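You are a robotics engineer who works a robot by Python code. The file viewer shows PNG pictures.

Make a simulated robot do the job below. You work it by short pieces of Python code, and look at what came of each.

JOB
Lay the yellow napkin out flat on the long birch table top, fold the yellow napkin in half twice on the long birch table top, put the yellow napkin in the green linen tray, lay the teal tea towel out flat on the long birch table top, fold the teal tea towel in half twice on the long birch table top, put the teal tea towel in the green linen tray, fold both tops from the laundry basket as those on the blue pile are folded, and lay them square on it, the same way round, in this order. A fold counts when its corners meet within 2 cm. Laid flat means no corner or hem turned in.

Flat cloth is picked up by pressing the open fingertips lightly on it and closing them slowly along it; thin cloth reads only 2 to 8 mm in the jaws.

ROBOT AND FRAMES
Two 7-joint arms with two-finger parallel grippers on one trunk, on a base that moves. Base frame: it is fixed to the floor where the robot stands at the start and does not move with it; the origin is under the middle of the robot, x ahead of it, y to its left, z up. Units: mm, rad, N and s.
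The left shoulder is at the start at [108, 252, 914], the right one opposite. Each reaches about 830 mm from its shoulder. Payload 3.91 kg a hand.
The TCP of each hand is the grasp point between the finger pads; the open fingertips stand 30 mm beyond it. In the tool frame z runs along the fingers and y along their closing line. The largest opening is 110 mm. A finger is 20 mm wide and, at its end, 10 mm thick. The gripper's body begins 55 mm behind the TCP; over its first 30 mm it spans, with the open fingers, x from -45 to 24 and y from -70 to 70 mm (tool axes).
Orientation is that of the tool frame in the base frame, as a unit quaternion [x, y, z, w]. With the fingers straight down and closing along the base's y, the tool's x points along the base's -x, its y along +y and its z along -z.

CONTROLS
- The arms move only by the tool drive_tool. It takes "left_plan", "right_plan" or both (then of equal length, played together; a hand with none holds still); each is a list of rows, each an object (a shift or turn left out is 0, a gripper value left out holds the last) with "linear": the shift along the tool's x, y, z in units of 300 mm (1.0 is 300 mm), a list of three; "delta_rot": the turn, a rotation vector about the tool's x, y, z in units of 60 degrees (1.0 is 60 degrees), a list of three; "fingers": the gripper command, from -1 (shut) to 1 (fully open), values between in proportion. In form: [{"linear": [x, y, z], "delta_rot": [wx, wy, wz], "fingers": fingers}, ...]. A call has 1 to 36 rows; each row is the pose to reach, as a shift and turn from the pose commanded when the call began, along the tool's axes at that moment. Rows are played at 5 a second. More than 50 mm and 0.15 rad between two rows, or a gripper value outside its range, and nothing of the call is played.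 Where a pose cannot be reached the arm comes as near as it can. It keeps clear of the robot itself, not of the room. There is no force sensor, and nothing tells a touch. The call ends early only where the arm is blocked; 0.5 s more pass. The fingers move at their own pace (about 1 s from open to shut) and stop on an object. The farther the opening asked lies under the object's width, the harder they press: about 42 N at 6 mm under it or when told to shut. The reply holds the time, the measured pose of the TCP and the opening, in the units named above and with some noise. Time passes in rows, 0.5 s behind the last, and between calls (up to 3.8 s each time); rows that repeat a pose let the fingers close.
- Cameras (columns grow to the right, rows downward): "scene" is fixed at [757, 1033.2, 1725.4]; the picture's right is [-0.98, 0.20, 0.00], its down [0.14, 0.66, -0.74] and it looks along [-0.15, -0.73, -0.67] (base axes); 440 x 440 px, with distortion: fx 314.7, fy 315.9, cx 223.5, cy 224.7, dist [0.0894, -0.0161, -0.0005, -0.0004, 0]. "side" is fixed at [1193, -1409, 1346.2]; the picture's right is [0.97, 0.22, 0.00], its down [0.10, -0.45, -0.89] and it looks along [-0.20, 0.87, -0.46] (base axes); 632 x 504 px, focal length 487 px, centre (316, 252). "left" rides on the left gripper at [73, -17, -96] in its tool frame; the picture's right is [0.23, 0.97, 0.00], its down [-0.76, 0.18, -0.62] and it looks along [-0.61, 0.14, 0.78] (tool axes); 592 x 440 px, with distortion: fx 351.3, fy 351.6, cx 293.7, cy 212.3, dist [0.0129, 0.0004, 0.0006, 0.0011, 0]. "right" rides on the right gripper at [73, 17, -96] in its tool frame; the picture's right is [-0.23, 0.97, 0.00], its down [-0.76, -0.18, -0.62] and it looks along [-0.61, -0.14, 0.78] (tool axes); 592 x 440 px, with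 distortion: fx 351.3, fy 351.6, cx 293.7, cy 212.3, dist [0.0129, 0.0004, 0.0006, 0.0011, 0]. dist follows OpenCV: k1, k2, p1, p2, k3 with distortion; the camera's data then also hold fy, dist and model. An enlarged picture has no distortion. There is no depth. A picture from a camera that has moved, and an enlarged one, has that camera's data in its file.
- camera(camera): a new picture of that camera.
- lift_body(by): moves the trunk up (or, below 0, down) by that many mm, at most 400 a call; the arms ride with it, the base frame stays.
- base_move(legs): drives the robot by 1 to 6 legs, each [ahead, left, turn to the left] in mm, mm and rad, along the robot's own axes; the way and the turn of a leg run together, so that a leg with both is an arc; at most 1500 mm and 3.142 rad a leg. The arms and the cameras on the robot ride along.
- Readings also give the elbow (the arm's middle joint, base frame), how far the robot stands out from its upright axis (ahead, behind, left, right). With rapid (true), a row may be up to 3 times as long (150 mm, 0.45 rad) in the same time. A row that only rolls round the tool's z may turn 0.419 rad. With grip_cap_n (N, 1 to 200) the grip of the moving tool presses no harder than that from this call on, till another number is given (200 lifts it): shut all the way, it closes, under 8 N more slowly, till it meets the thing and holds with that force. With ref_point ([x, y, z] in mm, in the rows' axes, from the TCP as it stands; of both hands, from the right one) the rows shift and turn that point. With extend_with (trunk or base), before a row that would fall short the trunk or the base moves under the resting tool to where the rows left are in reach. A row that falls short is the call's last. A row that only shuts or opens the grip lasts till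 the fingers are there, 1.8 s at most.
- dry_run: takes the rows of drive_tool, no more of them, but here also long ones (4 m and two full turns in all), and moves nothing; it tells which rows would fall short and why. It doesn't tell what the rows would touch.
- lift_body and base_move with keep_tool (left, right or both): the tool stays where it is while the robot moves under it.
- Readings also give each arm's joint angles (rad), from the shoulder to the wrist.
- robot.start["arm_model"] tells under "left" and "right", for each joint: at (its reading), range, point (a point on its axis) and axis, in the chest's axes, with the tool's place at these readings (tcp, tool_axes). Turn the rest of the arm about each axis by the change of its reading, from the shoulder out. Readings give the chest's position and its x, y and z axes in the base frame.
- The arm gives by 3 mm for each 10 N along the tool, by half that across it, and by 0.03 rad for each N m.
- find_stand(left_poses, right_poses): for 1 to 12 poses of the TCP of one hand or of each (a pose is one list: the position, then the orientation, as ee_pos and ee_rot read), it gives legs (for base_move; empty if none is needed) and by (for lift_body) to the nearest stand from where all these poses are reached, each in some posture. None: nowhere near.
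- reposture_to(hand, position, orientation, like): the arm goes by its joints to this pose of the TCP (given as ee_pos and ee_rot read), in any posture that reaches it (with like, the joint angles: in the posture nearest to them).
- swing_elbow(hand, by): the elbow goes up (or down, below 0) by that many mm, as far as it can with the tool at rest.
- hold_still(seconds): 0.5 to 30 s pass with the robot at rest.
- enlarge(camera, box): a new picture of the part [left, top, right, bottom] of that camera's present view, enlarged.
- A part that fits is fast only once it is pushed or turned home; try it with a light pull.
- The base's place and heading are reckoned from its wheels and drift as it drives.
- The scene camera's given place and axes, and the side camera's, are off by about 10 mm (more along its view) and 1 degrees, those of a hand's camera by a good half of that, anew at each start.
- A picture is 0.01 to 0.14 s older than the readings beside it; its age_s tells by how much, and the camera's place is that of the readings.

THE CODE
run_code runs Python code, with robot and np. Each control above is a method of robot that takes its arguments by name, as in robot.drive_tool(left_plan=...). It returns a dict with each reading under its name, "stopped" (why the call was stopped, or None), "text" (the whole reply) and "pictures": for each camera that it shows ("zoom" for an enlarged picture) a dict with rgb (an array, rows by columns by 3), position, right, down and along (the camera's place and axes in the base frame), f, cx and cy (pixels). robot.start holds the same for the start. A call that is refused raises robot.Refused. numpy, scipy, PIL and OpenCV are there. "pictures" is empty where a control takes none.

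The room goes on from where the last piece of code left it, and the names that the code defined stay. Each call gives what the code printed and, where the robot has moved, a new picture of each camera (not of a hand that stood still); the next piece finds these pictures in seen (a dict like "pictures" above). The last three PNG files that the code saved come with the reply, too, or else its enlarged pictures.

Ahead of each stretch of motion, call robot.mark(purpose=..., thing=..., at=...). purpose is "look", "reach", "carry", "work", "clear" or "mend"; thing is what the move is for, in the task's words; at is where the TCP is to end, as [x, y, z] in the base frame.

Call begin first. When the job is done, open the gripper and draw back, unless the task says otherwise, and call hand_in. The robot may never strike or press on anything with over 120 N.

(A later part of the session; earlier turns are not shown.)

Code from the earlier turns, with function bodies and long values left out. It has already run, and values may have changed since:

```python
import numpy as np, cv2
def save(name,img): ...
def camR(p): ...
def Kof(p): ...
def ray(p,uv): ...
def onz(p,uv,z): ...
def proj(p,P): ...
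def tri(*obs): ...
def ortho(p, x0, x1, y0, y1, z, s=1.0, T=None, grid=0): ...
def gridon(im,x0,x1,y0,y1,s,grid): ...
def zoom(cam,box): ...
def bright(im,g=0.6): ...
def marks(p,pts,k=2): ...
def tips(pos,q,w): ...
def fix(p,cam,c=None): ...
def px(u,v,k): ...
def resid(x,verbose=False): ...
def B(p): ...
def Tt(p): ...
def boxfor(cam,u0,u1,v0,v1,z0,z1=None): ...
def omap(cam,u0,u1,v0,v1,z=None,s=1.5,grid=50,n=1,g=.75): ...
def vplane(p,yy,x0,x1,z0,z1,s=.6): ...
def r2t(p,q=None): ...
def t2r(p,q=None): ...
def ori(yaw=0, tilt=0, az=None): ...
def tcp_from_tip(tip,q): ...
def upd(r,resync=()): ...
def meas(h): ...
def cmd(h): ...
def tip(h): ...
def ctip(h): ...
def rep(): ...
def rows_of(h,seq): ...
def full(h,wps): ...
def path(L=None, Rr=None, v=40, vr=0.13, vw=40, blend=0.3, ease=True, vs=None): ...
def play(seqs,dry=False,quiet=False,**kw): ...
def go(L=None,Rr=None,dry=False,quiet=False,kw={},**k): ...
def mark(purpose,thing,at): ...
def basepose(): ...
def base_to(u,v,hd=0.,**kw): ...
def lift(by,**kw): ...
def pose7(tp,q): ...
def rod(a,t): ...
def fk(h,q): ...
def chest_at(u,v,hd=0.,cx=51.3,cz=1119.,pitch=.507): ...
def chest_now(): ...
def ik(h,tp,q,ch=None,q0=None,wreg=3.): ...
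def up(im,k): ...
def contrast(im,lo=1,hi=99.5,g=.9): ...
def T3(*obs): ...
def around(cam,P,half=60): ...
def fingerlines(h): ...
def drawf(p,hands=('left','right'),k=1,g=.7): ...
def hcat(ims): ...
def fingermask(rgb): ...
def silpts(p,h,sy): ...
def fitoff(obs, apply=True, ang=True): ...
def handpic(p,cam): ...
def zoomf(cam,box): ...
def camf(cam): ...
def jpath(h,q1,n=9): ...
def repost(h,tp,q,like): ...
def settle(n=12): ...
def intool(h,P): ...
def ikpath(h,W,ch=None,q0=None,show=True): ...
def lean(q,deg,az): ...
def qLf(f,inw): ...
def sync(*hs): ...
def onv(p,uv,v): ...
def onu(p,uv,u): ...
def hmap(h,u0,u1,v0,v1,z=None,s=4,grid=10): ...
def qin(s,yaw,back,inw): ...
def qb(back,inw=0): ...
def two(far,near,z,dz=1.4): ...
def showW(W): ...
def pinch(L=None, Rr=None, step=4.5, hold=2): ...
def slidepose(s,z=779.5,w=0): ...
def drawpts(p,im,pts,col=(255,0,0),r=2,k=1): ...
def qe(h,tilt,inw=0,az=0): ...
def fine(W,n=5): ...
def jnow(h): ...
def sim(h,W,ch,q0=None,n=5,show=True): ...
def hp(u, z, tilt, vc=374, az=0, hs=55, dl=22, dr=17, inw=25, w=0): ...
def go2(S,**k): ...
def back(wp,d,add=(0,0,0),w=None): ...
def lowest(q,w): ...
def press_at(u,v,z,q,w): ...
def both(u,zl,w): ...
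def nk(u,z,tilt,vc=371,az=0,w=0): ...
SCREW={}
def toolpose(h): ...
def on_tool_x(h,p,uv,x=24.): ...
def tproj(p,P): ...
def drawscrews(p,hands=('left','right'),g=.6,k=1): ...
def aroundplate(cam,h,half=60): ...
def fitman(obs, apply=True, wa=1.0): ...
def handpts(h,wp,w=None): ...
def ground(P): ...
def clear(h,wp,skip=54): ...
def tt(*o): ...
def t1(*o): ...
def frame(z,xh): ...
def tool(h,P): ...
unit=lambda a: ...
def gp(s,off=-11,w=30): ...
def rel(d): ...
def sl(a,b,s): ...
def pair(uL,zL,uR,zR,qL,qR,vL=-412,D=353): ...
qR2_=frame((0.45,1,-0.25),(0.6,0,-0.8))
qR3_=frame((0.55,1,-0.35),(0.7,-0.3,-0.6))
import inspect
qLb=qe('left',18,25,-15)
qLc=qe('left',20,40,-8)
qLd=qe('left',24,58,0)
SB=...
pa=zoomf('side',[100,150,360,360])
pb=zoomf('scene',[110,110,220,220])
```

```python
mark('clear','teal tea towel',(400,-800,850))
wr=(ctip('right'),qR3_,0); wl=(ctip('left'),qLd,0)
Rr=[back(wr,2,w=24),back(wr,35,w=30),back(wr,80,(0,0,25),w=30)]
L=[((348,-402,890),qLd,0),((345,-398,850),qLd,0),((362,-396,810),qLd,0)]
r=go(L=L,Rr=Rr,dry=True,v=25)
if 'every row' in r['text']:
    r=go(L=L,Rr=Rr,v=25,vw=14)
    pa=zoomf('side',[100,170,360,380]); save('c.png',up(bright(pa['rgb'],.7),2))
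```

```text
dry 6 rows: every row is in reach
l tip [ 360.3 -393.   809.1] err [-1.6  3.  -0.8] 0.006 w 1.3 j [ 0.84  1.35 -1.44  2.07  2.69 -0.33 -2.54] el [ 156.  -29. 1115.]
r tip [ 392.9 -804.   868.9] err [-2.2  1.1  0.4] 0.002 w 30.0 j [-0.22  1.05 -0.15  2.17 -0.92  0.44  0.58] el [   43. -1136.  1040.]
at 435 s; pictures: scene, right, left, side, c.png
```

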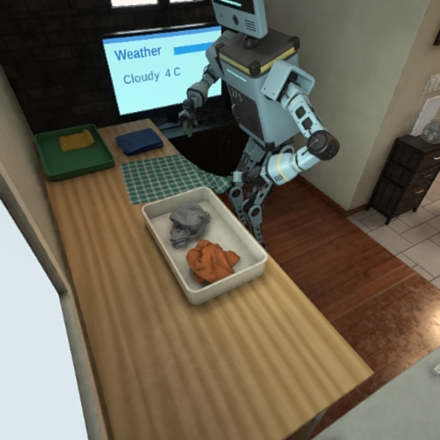

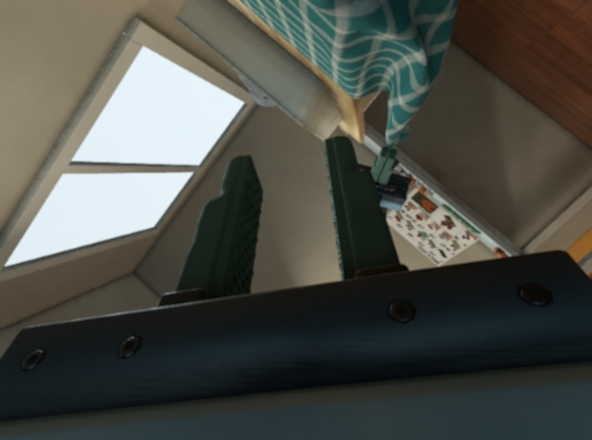

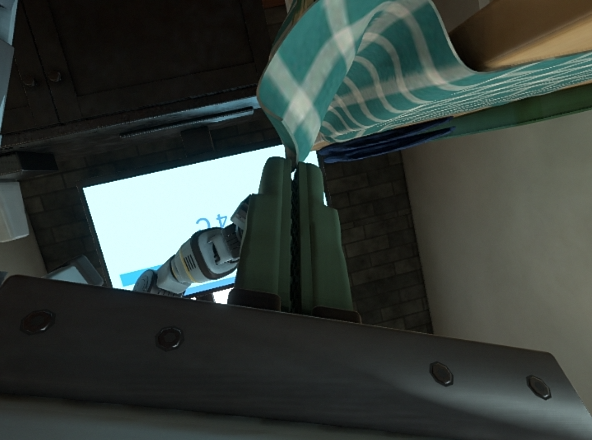

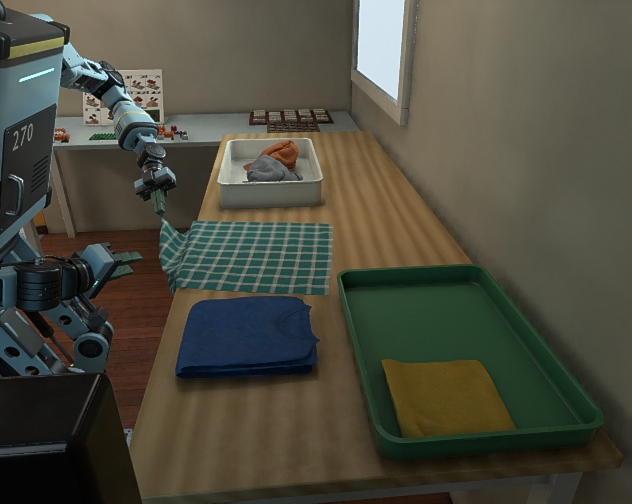

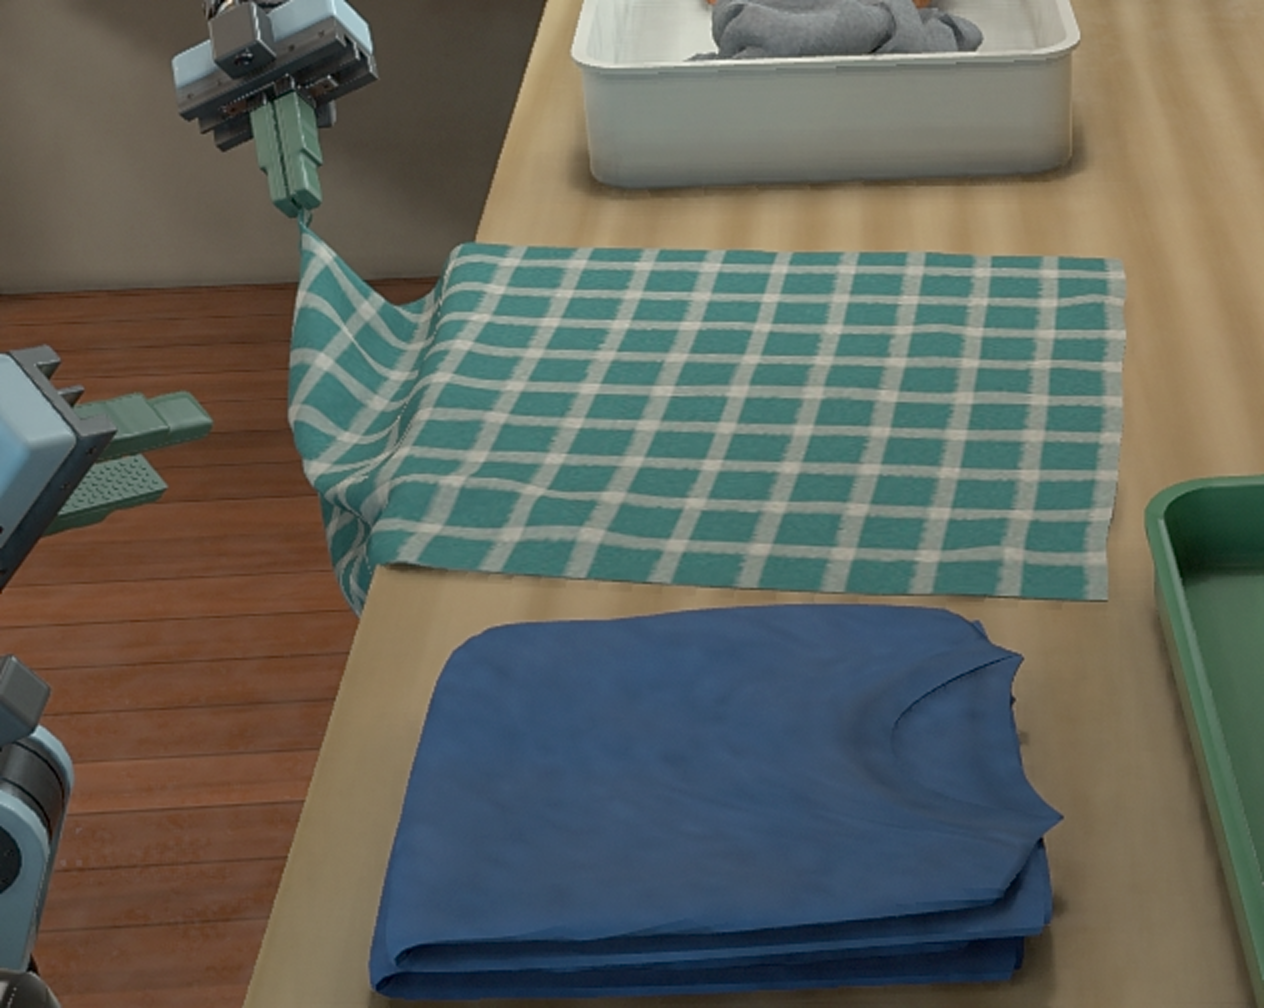

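```python
pq=zoomf('scene',[110,140,170,215])
ch=chest_now(); b0=basepose()[0]; print(b0)
qPL=qe('left',35,4,-7); qPR=qe('right',35,4,-7)
dU=320-b0[0]
WL=[(ctip('left'),qLd),((350,-360,850),qLd),((470,-450,890),sl(qLd,qPL,.6)),((810-dU,-522,835),qPL)]
WR=[(ctip('right'),qR3_),((400,-800,880),qR3_),((480,-780,890),sl(qR3_,qPR,.6)),((778-dU,-755,835),qPR)]
for h,W,qP,cs in (('left',WL,qPL,[(815,-525),(806,-491),(1014,-473)]),('right',WR,qPR,[(784,-757),(798,-725),(1014,-707)])):
    e,res=sim(h,W,ch); q=res[-1][1]
    W2=[((*c,780),qP) for c in cs]
    sim(h,W2,chest_at(320,-597,0,cx=24,cz=1204,pitch=0.345),q0=q)
```

```text
[  66.32799404 -599.75963099]
l [ 362. -396.  810.] [ 0.84  1.34 -1.44  2.07  2.69 -0.33 -2.54] 0.0 [ 161.  -28. 1114.]
l [ 350. -360.  850.] [ 0.85  1.51 -1.42  2.15  2.78 -0.42 -2.6 ] 0.0 [ 136.  -16. 1163.]
l [ 470. -450.  890.] [ 1.1   1.07 -1.23  2.36  0.72 -0.93 -0.42] 0.0 [ 243.  -68. 1077.]
l [ 556. -522.  835.] [ 1.15  0.54 -1.3   1.98  0.38 -1.37 -0.37] 0.0 [ 332. -200. 1003.]
l [ 815 -525  780] [ 1.11  0.51 -1.34  1.85  0.31 -1.26 -0.36] 0.0 [ 578. -208.  981.]
l [ 806. -491.  780.] [ 1.09  0.61 -1.34  1.93  0.32 -1.23 -0.37] 0.0 [ 563. -177.  989.]
l [1014. -473.  780.] [ 1.34  0.3  -1.24  1.03  0.7  -0.86 -0.89] 0.0 [ 642. -273. 1027.]
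r [ 395. -805.  868.] [-0.21  1.05 -0.15  2.16 -0.91  0.44  0.58] 0.0 [   45. -1136.  1042.]
r [ 400. -800.  880.] [-0.19  1.06 -0.15  2.19 -0.96  0.43  0.66] 0.0 [   50. -1138.  1044.]
r [ 480. -780.  890.] [ 0.27  0.69 -0.33  2.41 -2.63  1.17  2.25] 0.0 [  121. -1055.   939.]
r [ 524. -755.  835.] [ 1.05  0.71 -1.24  2.15 -2.81  1.49  2.95] 3.5 [  294. -1045.  1005.]
r [ 784 -757  780] [ 1.06  0.71 -1.31  2.02 -2.81  1.35  2.95] 12.7 [  546. -1043.   996.]
r [ 798. -725.  780.] [ 1.09  0.6  -1.32  1.94 -2.81  1.39  2.95] 12.6 [  565. -1014.   988.]
r [1014. -707.  780.] [ 1.36  0.21 -1.28  0.98 -2.6   0.97  2.6 ] 0.0 [ 648. -890. 1028.]
at 436 s; pictures: 807_zoom.png
```

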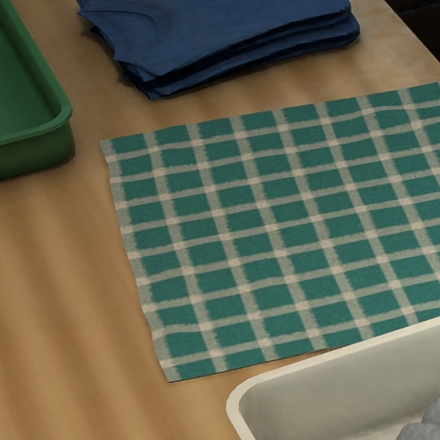

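```python
tR=np.array((778-dU,-755,845.))
qj,e,el=ik('right',tR,qPR,ch=ch,q0=np.array([1.15,0.6,-1.3,2.05,0.4,-1.4,-0.4])); print(qj.round(2),e,el.round())
jpath('right',qj,n=9)
```

```text
[ 1.11  0.72 -1.3   2.17  0.34 -1.51 -0.14] 0.005215729149424839 [  303. -1048.  1017.]
   [ 394. -804.  869.] [ 0.46  0.84 -0.29] [   44. -1137.  1043.]
   [ 450. -796.  892.] [ 0.64  0.75 -0.19] [   65. -1127.  1021.]
   [ 497. -792.  905.] [ 0.77  0.63 -0.15] [   91. -1117.  1002.]
   [ 532. -787.  906.] [ 0.84  0.51 -0.18] [  122. -1106.   989.]
   [ 554. -777.  897.] [ 0.87  0.41 -0.28] [  156. -1095.   981.]
   [ 563. -764.  882.] [ 0.85  0.33 -0.41] [  193. -1084.   979.]
   [ 559. -751.  865.] [ 0.79  0.25 -0.57] [  230. -1072.   985.]
   [ 545. -746.  851.] [ 0.69  0.15 -0.71] [  267. -1060.   997.]
   [ 524. -755.  845.] [ 0.58 -0.   -0.82] [  303. -1048.  1017.]
at 436 s; pictures: none, as the robot has not moved
```

```python
mark('reach','teal tea towel',tR)
repost('right',tR,qPR,qj)
wl=(ctip('left'),qLd,0)
L=[back(wl,2,w=18),back(wl,30,(0,0,5),w=22),((355,-350,860),qLd,16),((470,-445,895),sl(qLd,qPL,.6),0),((810-dU,-522,845),qPL,0)]
Rr=[(tR,qPR,30)]*2+[(tR,qPR,0)]*3
mark('reach','teal tea towel',L[-1][0])
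r=go(L=L,Rr=Rr,dry=True)
if 'every row' in r['text']:
    r=go(L=L,Rr=Rr)
    pa=zoomf('side',[100,170,360,380]); save('c.png',up(bright(pa['rgb'],.7),2))
```

```text
None
l tip [ 360.6 -392.8  809.5] err [-1.3  3.1 -0.3] 0.008 w 1.3 j [ 0.84  1.35 -1.44  2.07  2.69 -0.33 -2.54] el [ 162.  -27. 1117.]
r tip [ 524.  -754.2  845. ] err [0. 0. 0.] 0.000 w 30.0 j [ 1.08  0.71 -1.26  2.16  0.33 -1.51 -0.17] el [  297. -1046.  1010.]
dry 11 rows: every row is in reach
l tip [ 555.9 -522.2  844.3] err [-0.5 -0.1 -0.7] 0.005 w 0.0 j [ 1.17  0.55 -1.31  1.99  0.4  -1.38 -0.37] el [ 334. -199. 1011.]
r tip [ 523.9 -755.6  844.7] err [-0.4 -0.7 -0.3] 0.002 w 0.1 j [ 1.08  0.72 -1.26  2.16  0.33 -1.5  -0.17] el [  296. -1049.  1014.]
at 444 s; pictures: scene, right, left, side, c.png
```

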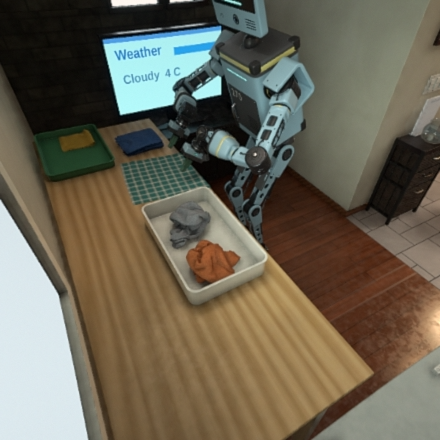

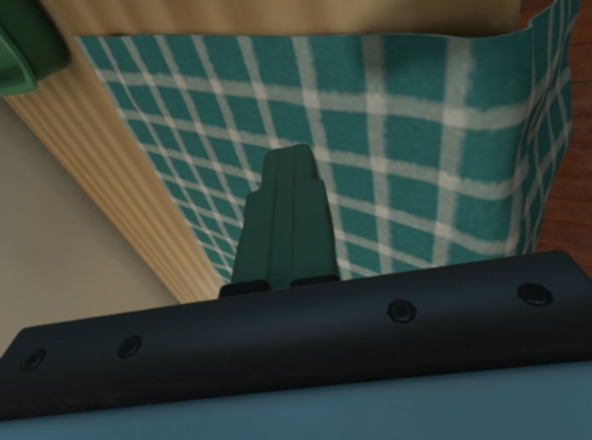

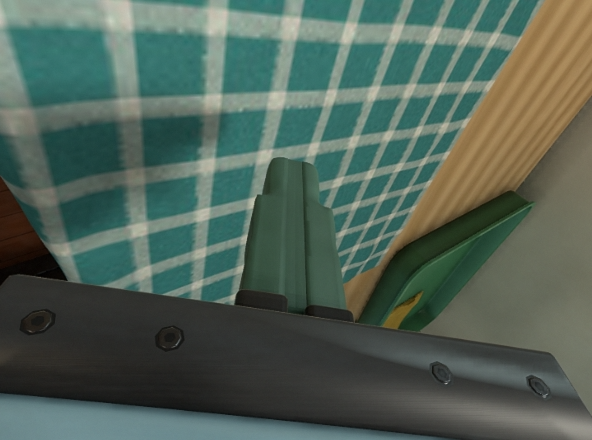

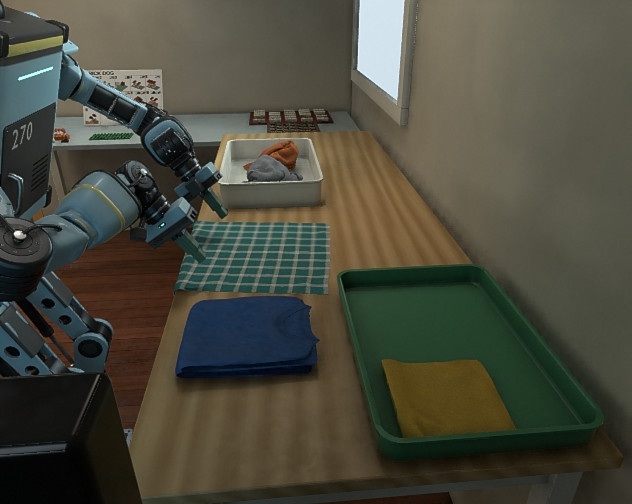

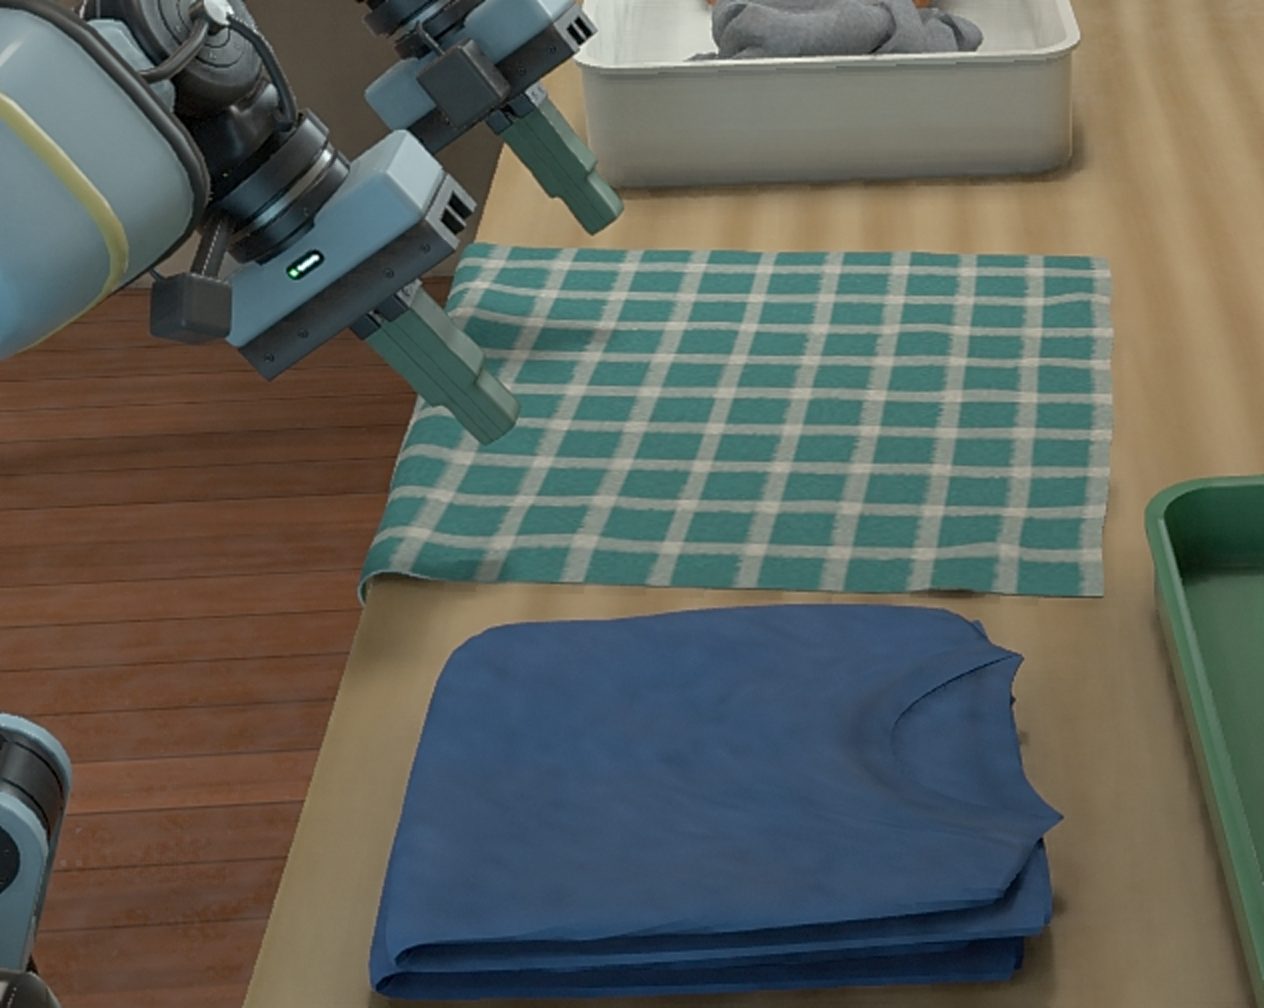

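```python
mark('reach','teal tea towel',(805,-522,845))
r=base_to(315,-597,0.0); rep()
za=aroundplate('side','right',70); zb=aroundplate('scene','left',30)
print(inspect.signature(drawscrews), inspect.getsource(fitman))
```

```text
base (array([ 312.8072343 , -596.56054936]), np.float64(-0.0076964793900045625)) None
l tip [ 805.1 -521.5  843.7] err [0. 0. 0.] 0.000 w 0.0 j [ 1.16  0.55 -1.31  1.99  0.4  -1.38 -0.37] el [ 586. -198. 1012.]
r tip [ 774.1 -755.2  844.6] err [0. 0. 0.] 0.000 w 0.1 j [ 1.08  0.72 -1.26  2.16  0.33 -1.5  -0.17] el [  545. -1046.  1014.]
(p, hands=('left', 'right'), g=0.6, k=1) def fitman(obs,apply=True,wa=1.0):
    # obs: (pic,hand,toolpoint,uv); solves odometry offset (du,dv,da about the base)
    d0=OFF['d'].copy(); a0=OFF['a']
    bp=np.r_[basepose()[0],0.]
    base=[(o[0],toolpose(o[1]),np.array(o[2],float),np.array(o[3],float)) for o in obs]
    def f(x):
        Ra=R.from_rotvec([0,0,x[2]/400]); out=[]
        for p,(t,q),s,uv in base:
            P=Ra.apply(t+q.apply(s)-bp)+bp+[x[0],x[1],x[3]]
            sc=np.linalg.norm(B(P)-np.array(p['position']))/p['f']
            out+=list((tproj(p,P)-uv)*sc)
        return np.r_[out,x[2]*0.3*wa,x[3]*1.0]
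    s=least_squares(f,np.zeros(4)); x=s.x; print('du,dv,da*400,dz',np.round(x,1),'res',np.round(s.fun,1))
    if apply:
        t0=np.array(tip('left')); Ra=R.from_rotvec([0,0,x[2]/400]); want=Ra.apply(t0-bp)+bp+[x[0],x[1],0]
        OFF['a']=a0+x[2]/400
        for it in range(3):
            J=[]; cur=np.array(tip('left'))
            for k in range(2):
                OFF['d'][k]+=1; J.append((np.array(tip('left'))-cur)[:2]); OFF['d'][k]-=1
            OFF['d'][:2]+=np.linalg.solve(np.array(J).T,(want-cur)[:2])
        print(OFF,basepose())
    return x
at 446 s; pictures: scene, right, left, side, 814_zoom.png, 815_zoom.png
```

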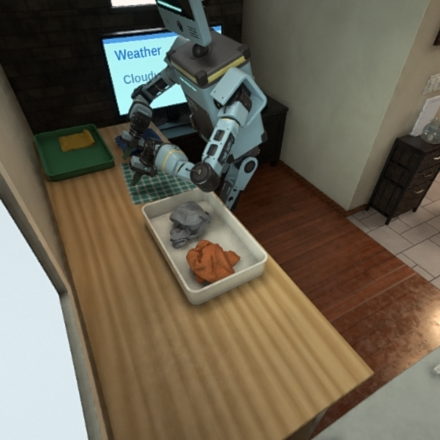

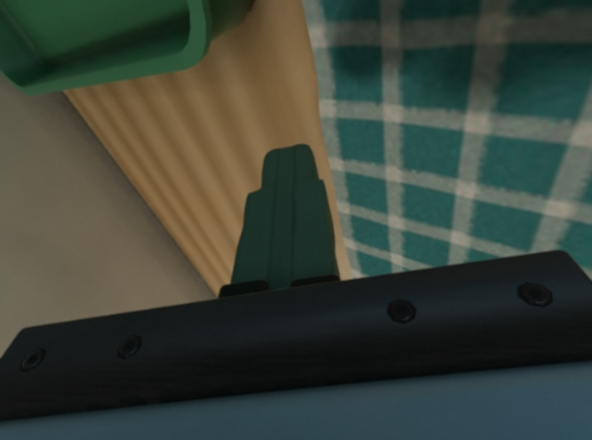

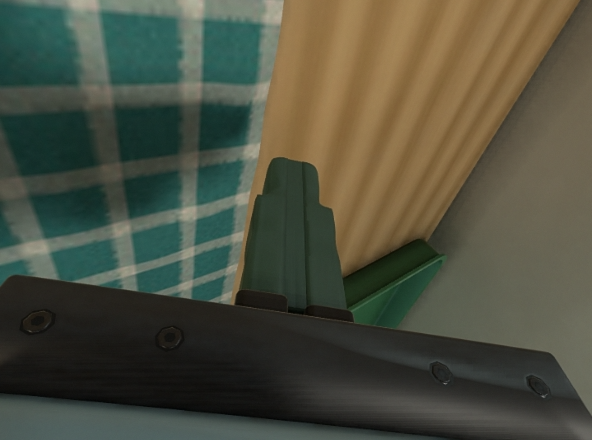

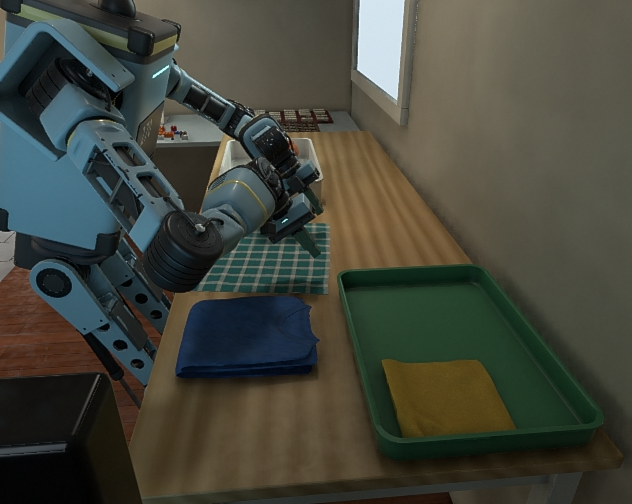

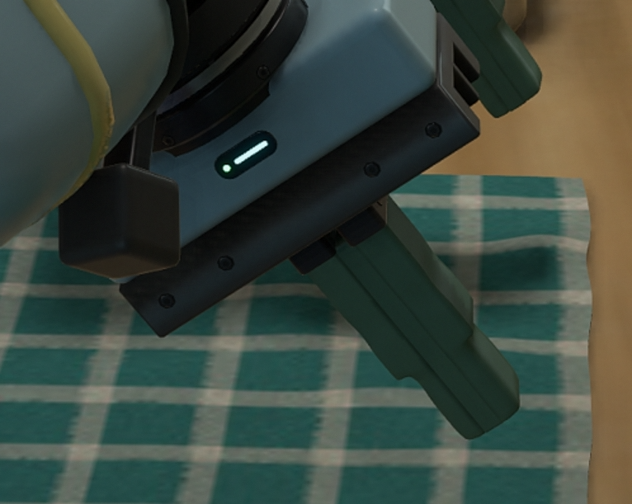

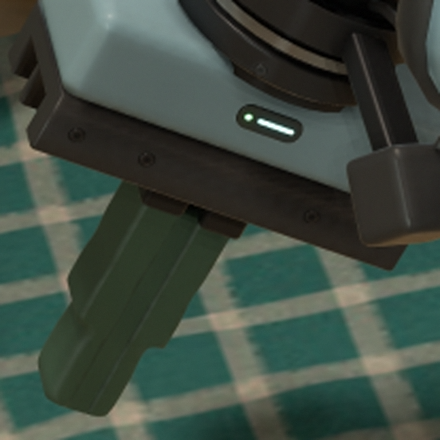

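```python
def refit(items,apply=True):
    obs=[]
    for p,h,pts in items:
        t,q=toolpose(h); pr=np.array([tproj(p,t+q.apply(s)) for s in SCREW[h]]); pts=np.array(pts,float)
        # best common shift
        best=None
        for i in range(len(pr)):
            sh=pts[0]-pr[i]; D=np.linalg.norm(pts[:,None]-(pr+sh)[None],axis=2); c=D.min(1).sum()+0.05*np.linalg.norm(sh)
            if best is None or c<best[0]: best=(c,D.argmin(1),sh)
        print(h,best[1],np.round(best[2]))
        obs+=[(p,h,SCREW[h][j],tuple(uv)) for j,uv in zip(best[1],pts)]
    return fitman(obs,apply)
refit([(za,'right',[(166,301),(226,262),(372,169),(433,130)]),(zb,'left',[(76,135),(147,159),(311,215)])])
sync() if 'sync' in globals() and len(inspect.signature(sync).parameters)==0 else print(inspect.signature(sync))
rep()
save('c.png',omap('side',650,900,-880,-400,s=2))
```

```text
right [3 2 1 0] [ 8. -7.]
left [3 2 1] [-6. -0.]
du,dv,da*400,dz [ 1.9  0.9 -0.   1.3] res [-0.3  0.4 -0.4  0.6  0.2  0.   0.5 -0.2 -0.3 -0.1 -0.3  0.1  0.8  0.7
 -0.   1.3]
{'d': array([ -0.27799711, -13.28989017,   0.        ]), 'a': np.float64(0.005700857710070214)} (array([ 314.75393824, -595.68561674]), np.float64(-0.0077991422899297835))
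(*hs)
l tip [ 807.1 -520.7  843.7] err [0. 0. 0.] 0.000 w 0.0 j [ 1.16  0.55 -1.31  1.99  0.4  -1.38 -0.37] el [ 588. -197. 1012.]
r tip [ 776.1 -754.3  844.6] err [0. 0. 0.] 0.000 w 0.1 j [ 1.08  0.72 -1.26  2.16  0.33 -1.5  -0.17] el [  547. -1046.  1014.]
at 446 s; pictures: c.png
```

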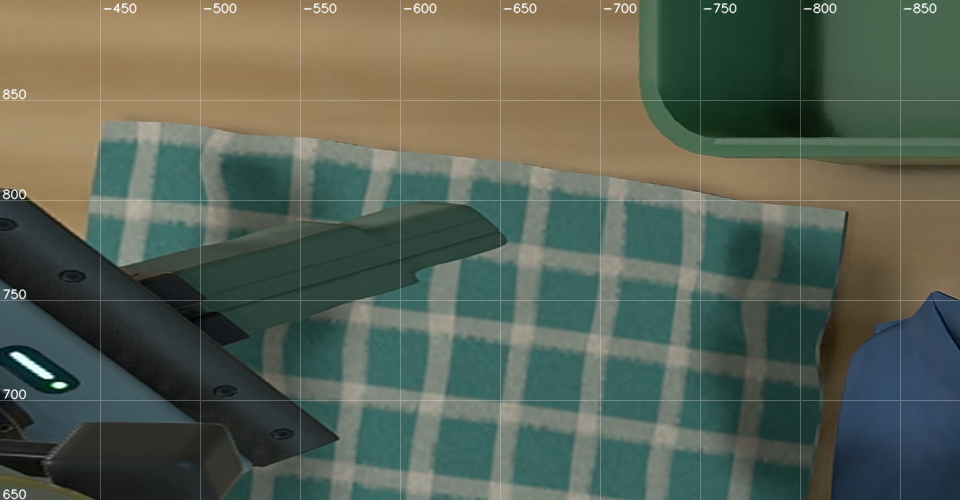

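```python
def pull(cu,cv,ang,z,hs=117,tilt=35,inw=4):
    e=np.array([-np.sin(np.radians(ang)),np.cos(np.radians(ang))]); c=np.array([cu,cv],float)
    return press_at(*(c+hs*e),z,qe('left',tilt,inw,ang),0),press_at(*(c-hs*e),z,qe('right',tilt,inw,ang),0)
mark('work','teal tea towel',(900,-475,780))
S=[pull(794.7,-636,-6.9,795),pull(794.7,-636,-6.9,778)]
r=go2(S,v=25,quiet=True)
S=[pull(803,-606,-2,778),pull(835,-594,0,778,hs=117.5),pull(905,-590,0,778,hs=117.5)]
r=go2(S,v=16)
pa=zoomf('side',[130,170,390,380]); save('c.png',up(bright(pa['rgb'],.7),2))
```

```text
l tip [ 912.1 -483.   787.2] err [-0.8 -0.5  2.8] 0.007 w 0.0 j [ 1.19  0.46 -1.28  1.52  0.43 -1.13 -0.45] el [ 604. -225. 1010.]
r tip [ 913.1 -698.7  787.3] err [ 0.2 -1.2  3. ] 0.004 w 0.1 j [ 1.21  0.42 -1.29  1.5   0.43 -1.12 -0.44] el [ 603. -959. 1008.]
at 450 s; pictures: scene, right, left, side, c.png
```

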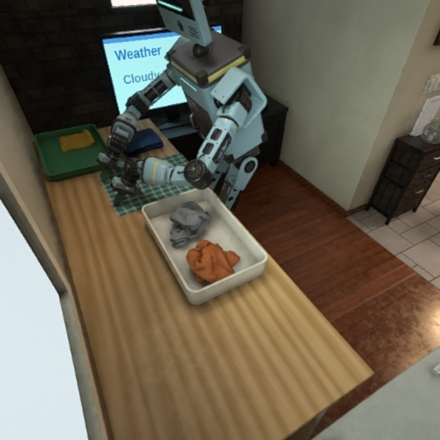

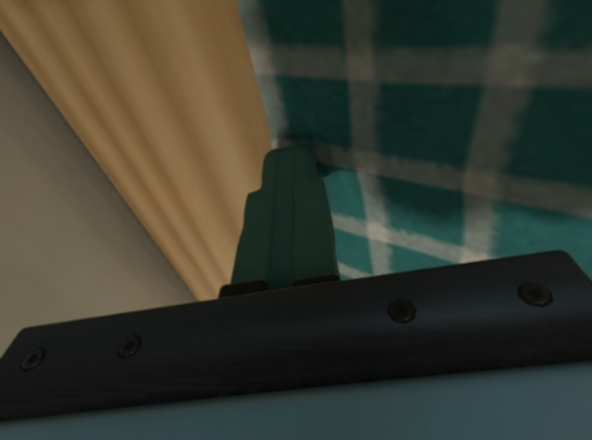

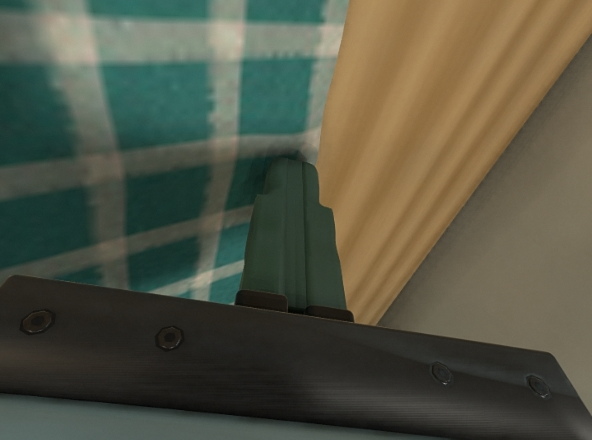

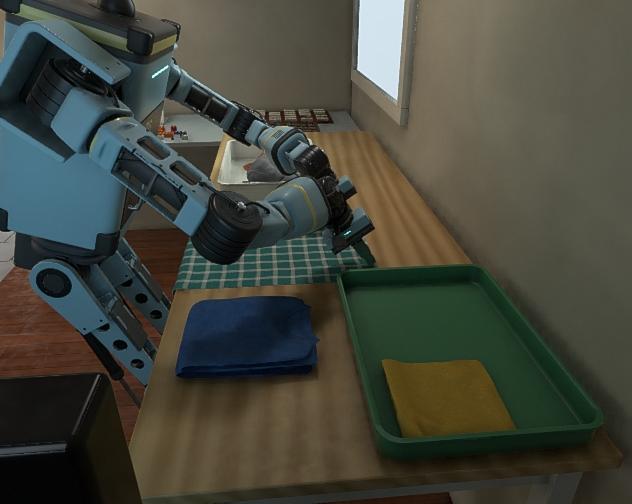

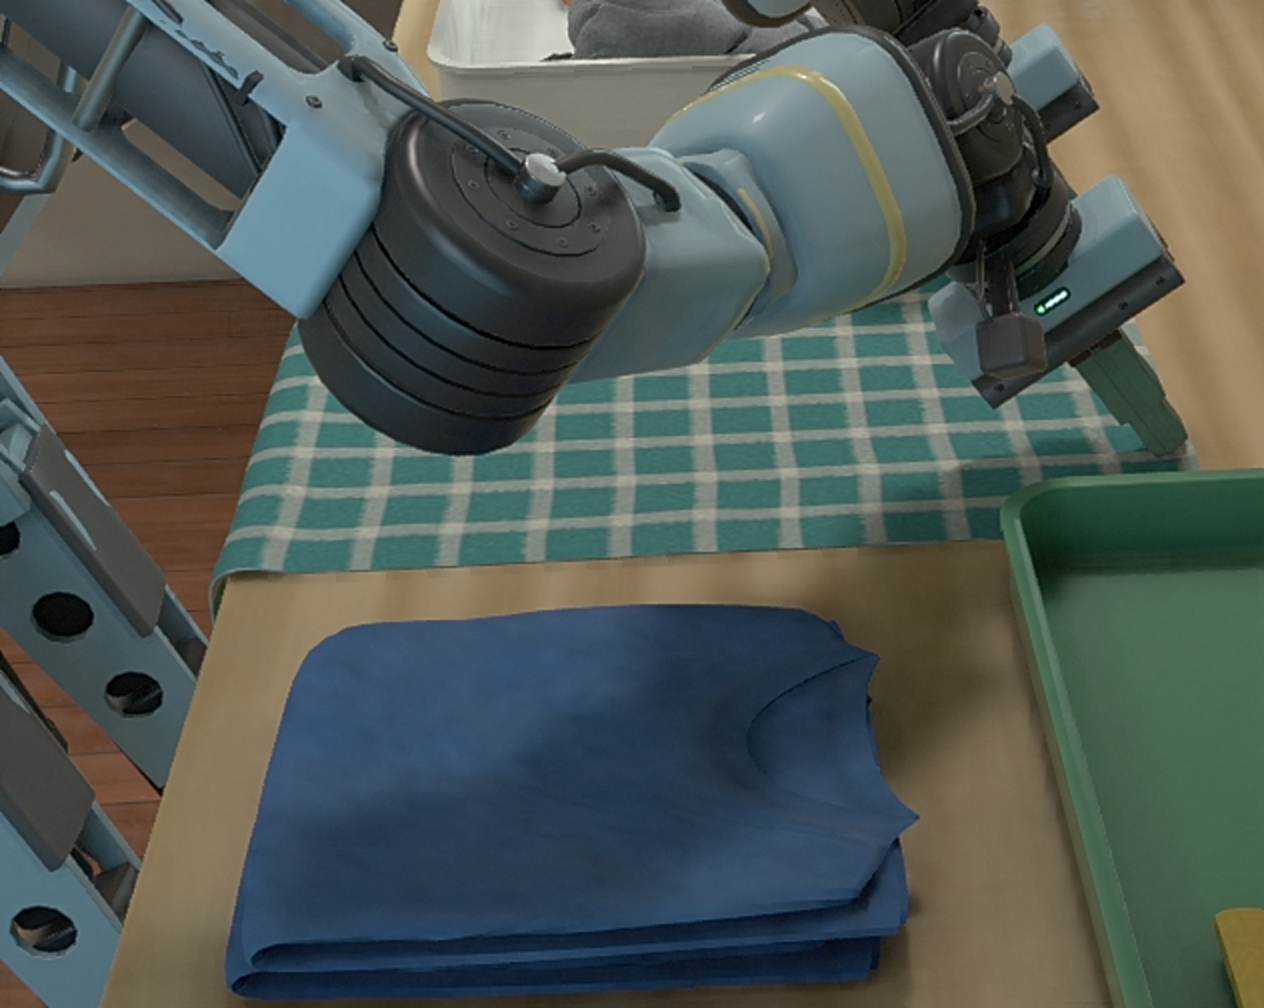

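```python
S=[pull(1017,-590,0,778,hs=117.5)]
r=go2(S,v=18,dry=True)
if 'every row' in r['text']:
    r=go2(S,v=18)
    save('c.png',omap('side',430,700,-850,-340,s=2))
```

```text
dry 8 rows: every row is in reach
l tip [1024.2 -483.7  787.4] err [-0.6 -1.2  3.1] 0.007 w 0.0 j [ 1.34  0.2  -1.23  0.9   0.62 -0.88 -0.76] el [ 646. -304. 1037.]
r tip [1023.7 -697.7  787. ] err [-1.1 -0.2  2.7] 0.001 w 0.1 j [ 1.35  0.16 -1.24  0.86  0.63 -0.87 -0.76] el [ 646. -874. 1041.]
at 454 s; pictures: scene, right, left, side, c.png
```

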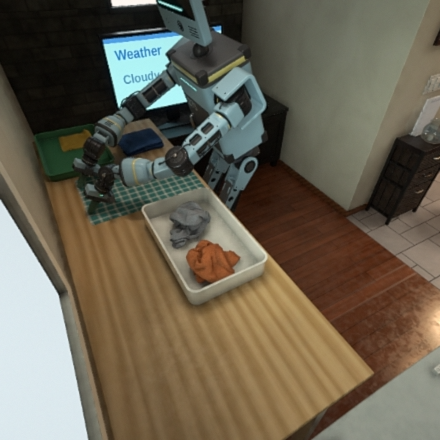

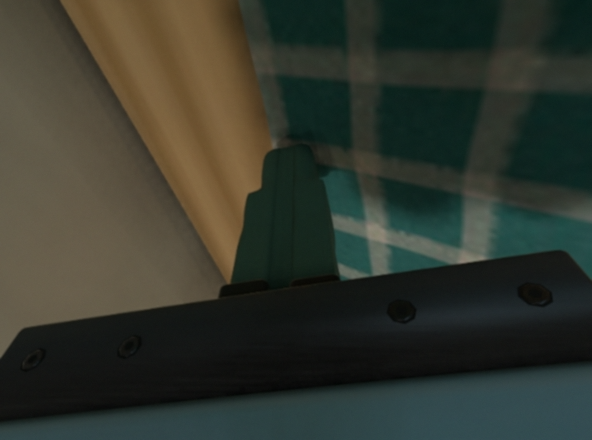

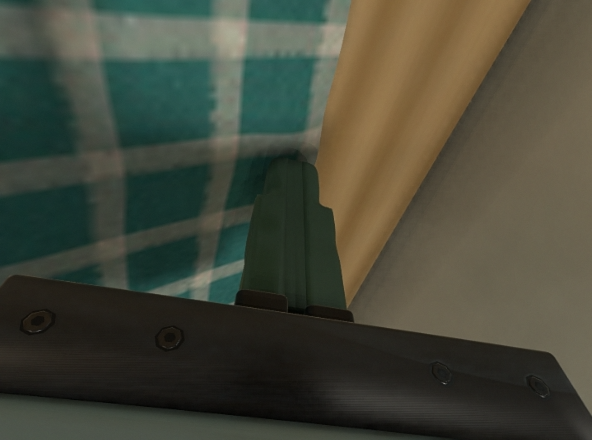

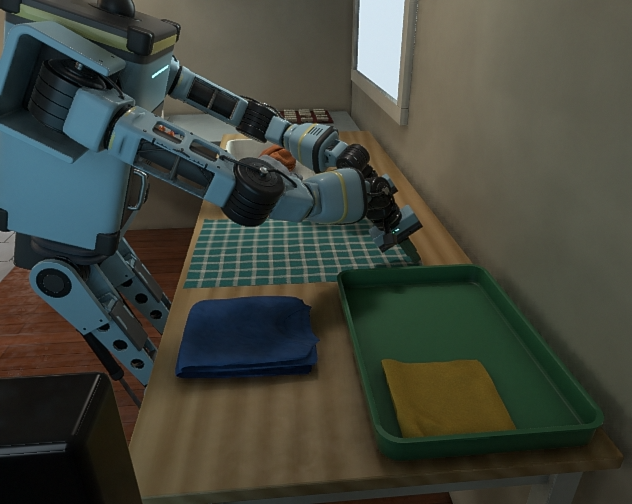

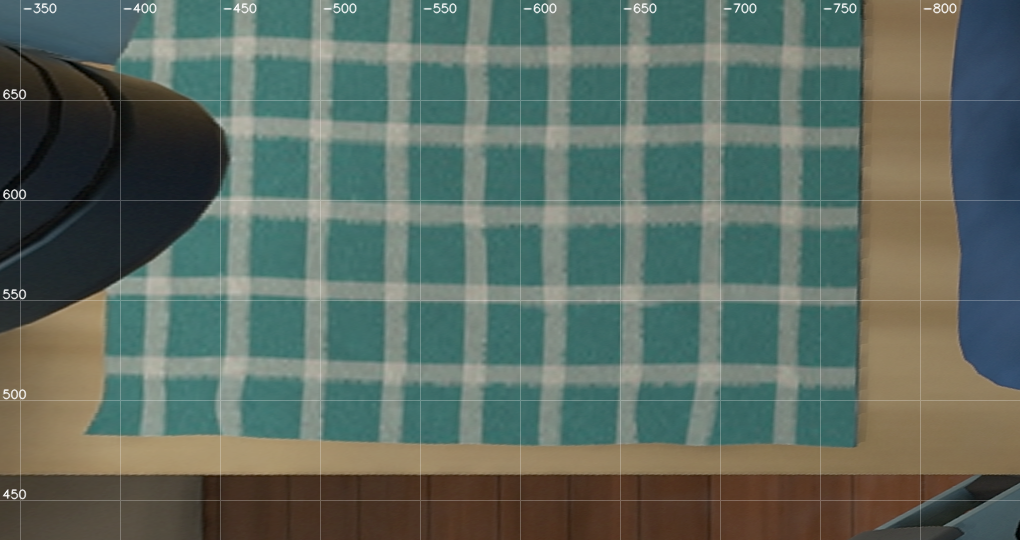

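```python
mark('clear','teal tea towel',(520,-470,850))
S=[pull(1012,-590,0,800,hs=117.5),pull(930,-590,0,850,tilt=32),pull(750,-595,0,860,tilt=25,inw=6)]
r=go2(S,quiet=True)
r=base_to(88,-581,0.0); rep()
save('c.png',omap('scene',440,1080,-840,-330,s=1.5,n=2))
pa=zoomf('side',[160,170,450,330]); save('d.png',up(bright(pa['rgb'],.7),2))
```

```text
base (array([  88.64440028, -581.87522787]), np.float64(-0.0007991422899297773)) None
l tip [ 528.4 -467.2  864.8] err [0. 0. 0.] 0.000 w 0.0 j [ 1.18  0.64 -1.25  2.15  0.61 -1.55 -0.25] el [ 348. -155. 1025.]
r tip [ 529.8 -687.2  867.3] err [0. 0. 0.] 0.000 w 0.1 j [ 1.19  0.63 -1.26  2.14  0.62 -1.54 -0.25] el [  351. -1001.  1025.]
at 458 s; pictures: scene, right, left, side, c.png, d.png
```

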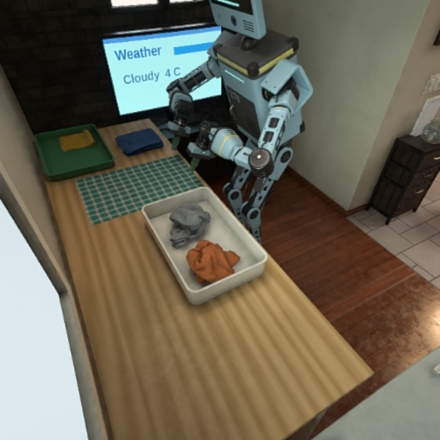

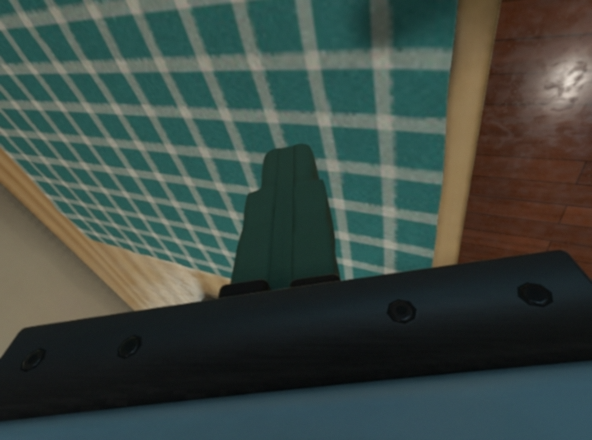

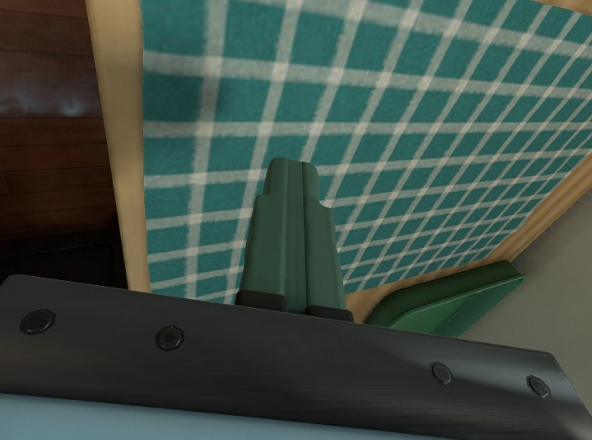

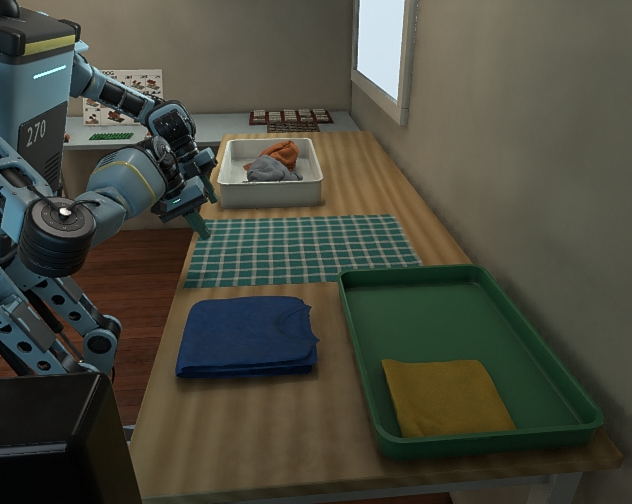

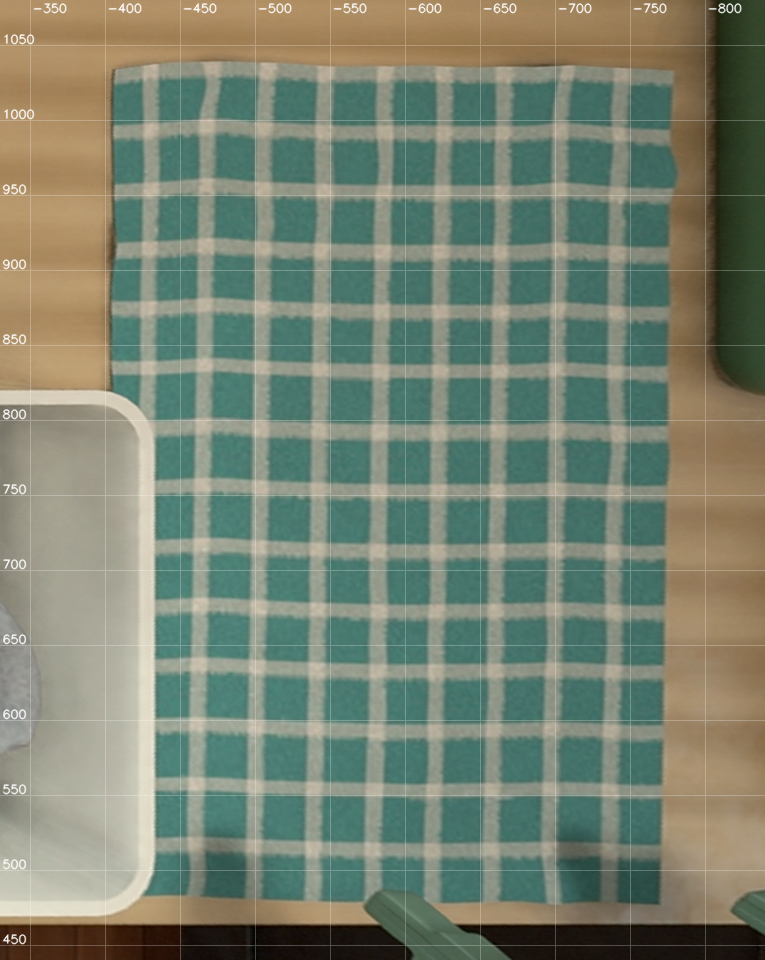

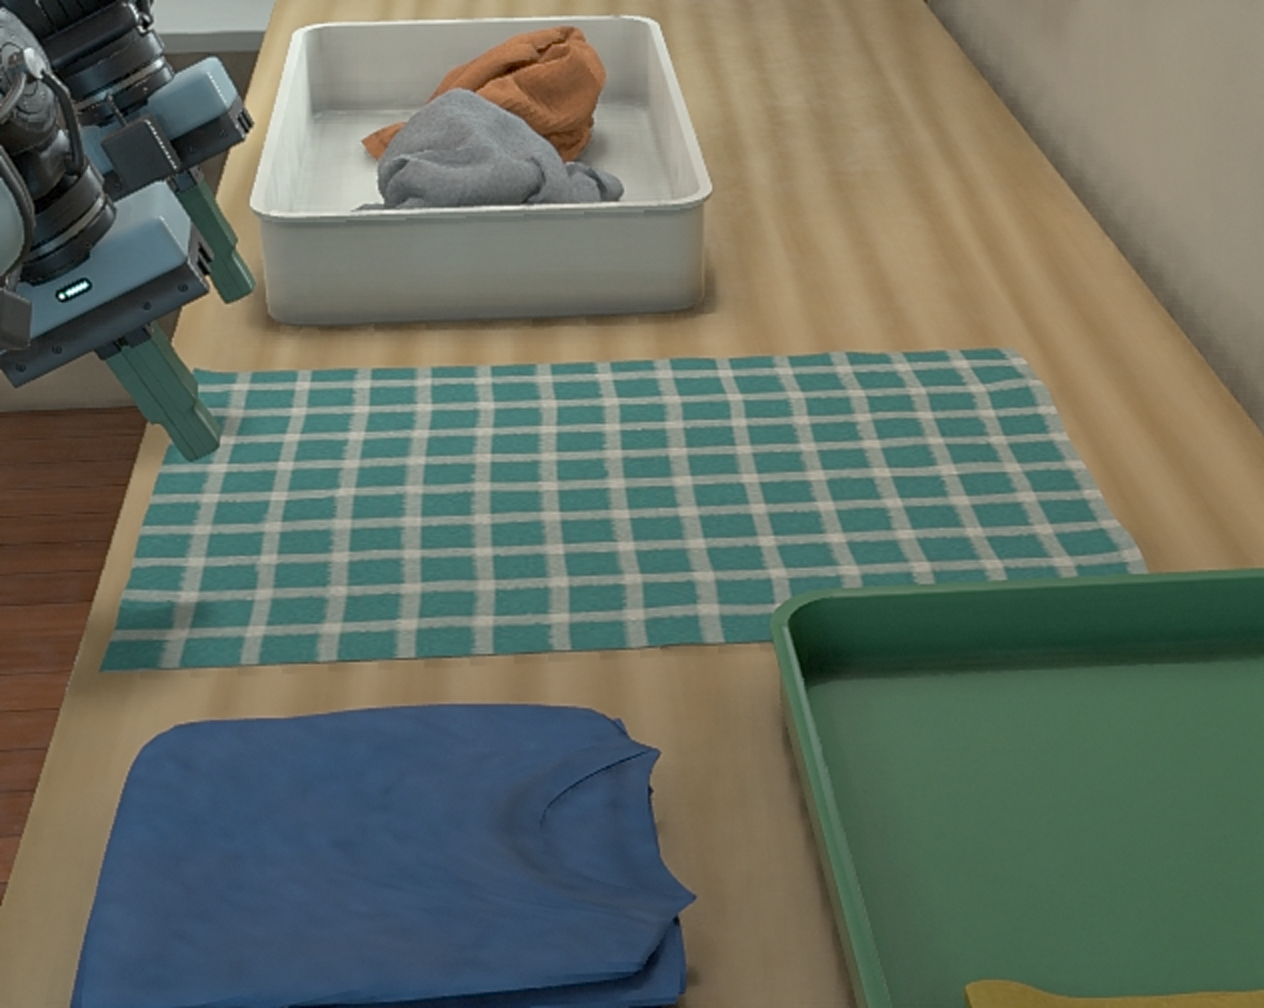

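```python
mark('work','teal tea towel',(476,-470,780))
S=[pull(521,-583,0,796,tilt=25,inw=5),pull(521,-583,0,778,tilt=25,inw=5)]
r=go2(S,v=30,quiet=True)
r=go2([pull(477,-583,0,778,tilt=25,inw=5)],v=14,quiet=True)
def t1pose(u,z,vl,vr,w,tilt=88,inw=22,az=0,du=0): return ((u+du,vl,z),qe('left',tilt,inw,az),w),((u-du,vr,z),qe('right',tilt,inw,az),w)
mark('reach','teal tea towel',(410,-425,783))
S=[pull(477,-583,0,800,tilt=27,inw=5),t1pose(440,820,-450,-715,20,tilt=45,inw=12),t1pose(405,800,-428,-735,50,tilt=70,inw=20),t1pose(405,782,-418,-743,56)]
r=go2(S,dry=True)
if 'every row' in r['text']:
    r=go2(S)
    za=aroundplate('side','right',70); zb=aroundplate('scene','left',30)
    save('c.png',hcat([bright(za['rgb'],.7),bright(zb['rgb'],.7)]))
    save('d.png',omap('side',400,560,-820,-340,s=2.4))
```

```text
dry 11 rows: every row is in reach
l tip [ 405.1 -419.6  781.1] err [ 0.  -1.7 -0.9] 0.004 w 55.6 j [ 0.56  0.88 -1.65  1.9  -1.58 -1.18  0.6 ] el [184. -91. 974.]
r tip [ 403.9 -742.9  781.2] err [-1.1 -0.  -0.7] 0.004 w 55.3 j [ 0.55  0.89 -1.63  1.9  -1.59 -1.17  0.61] el [  174. -1069.   977.]
at 464 s; pictures: scene, right, left, side, c.png, d.png
```

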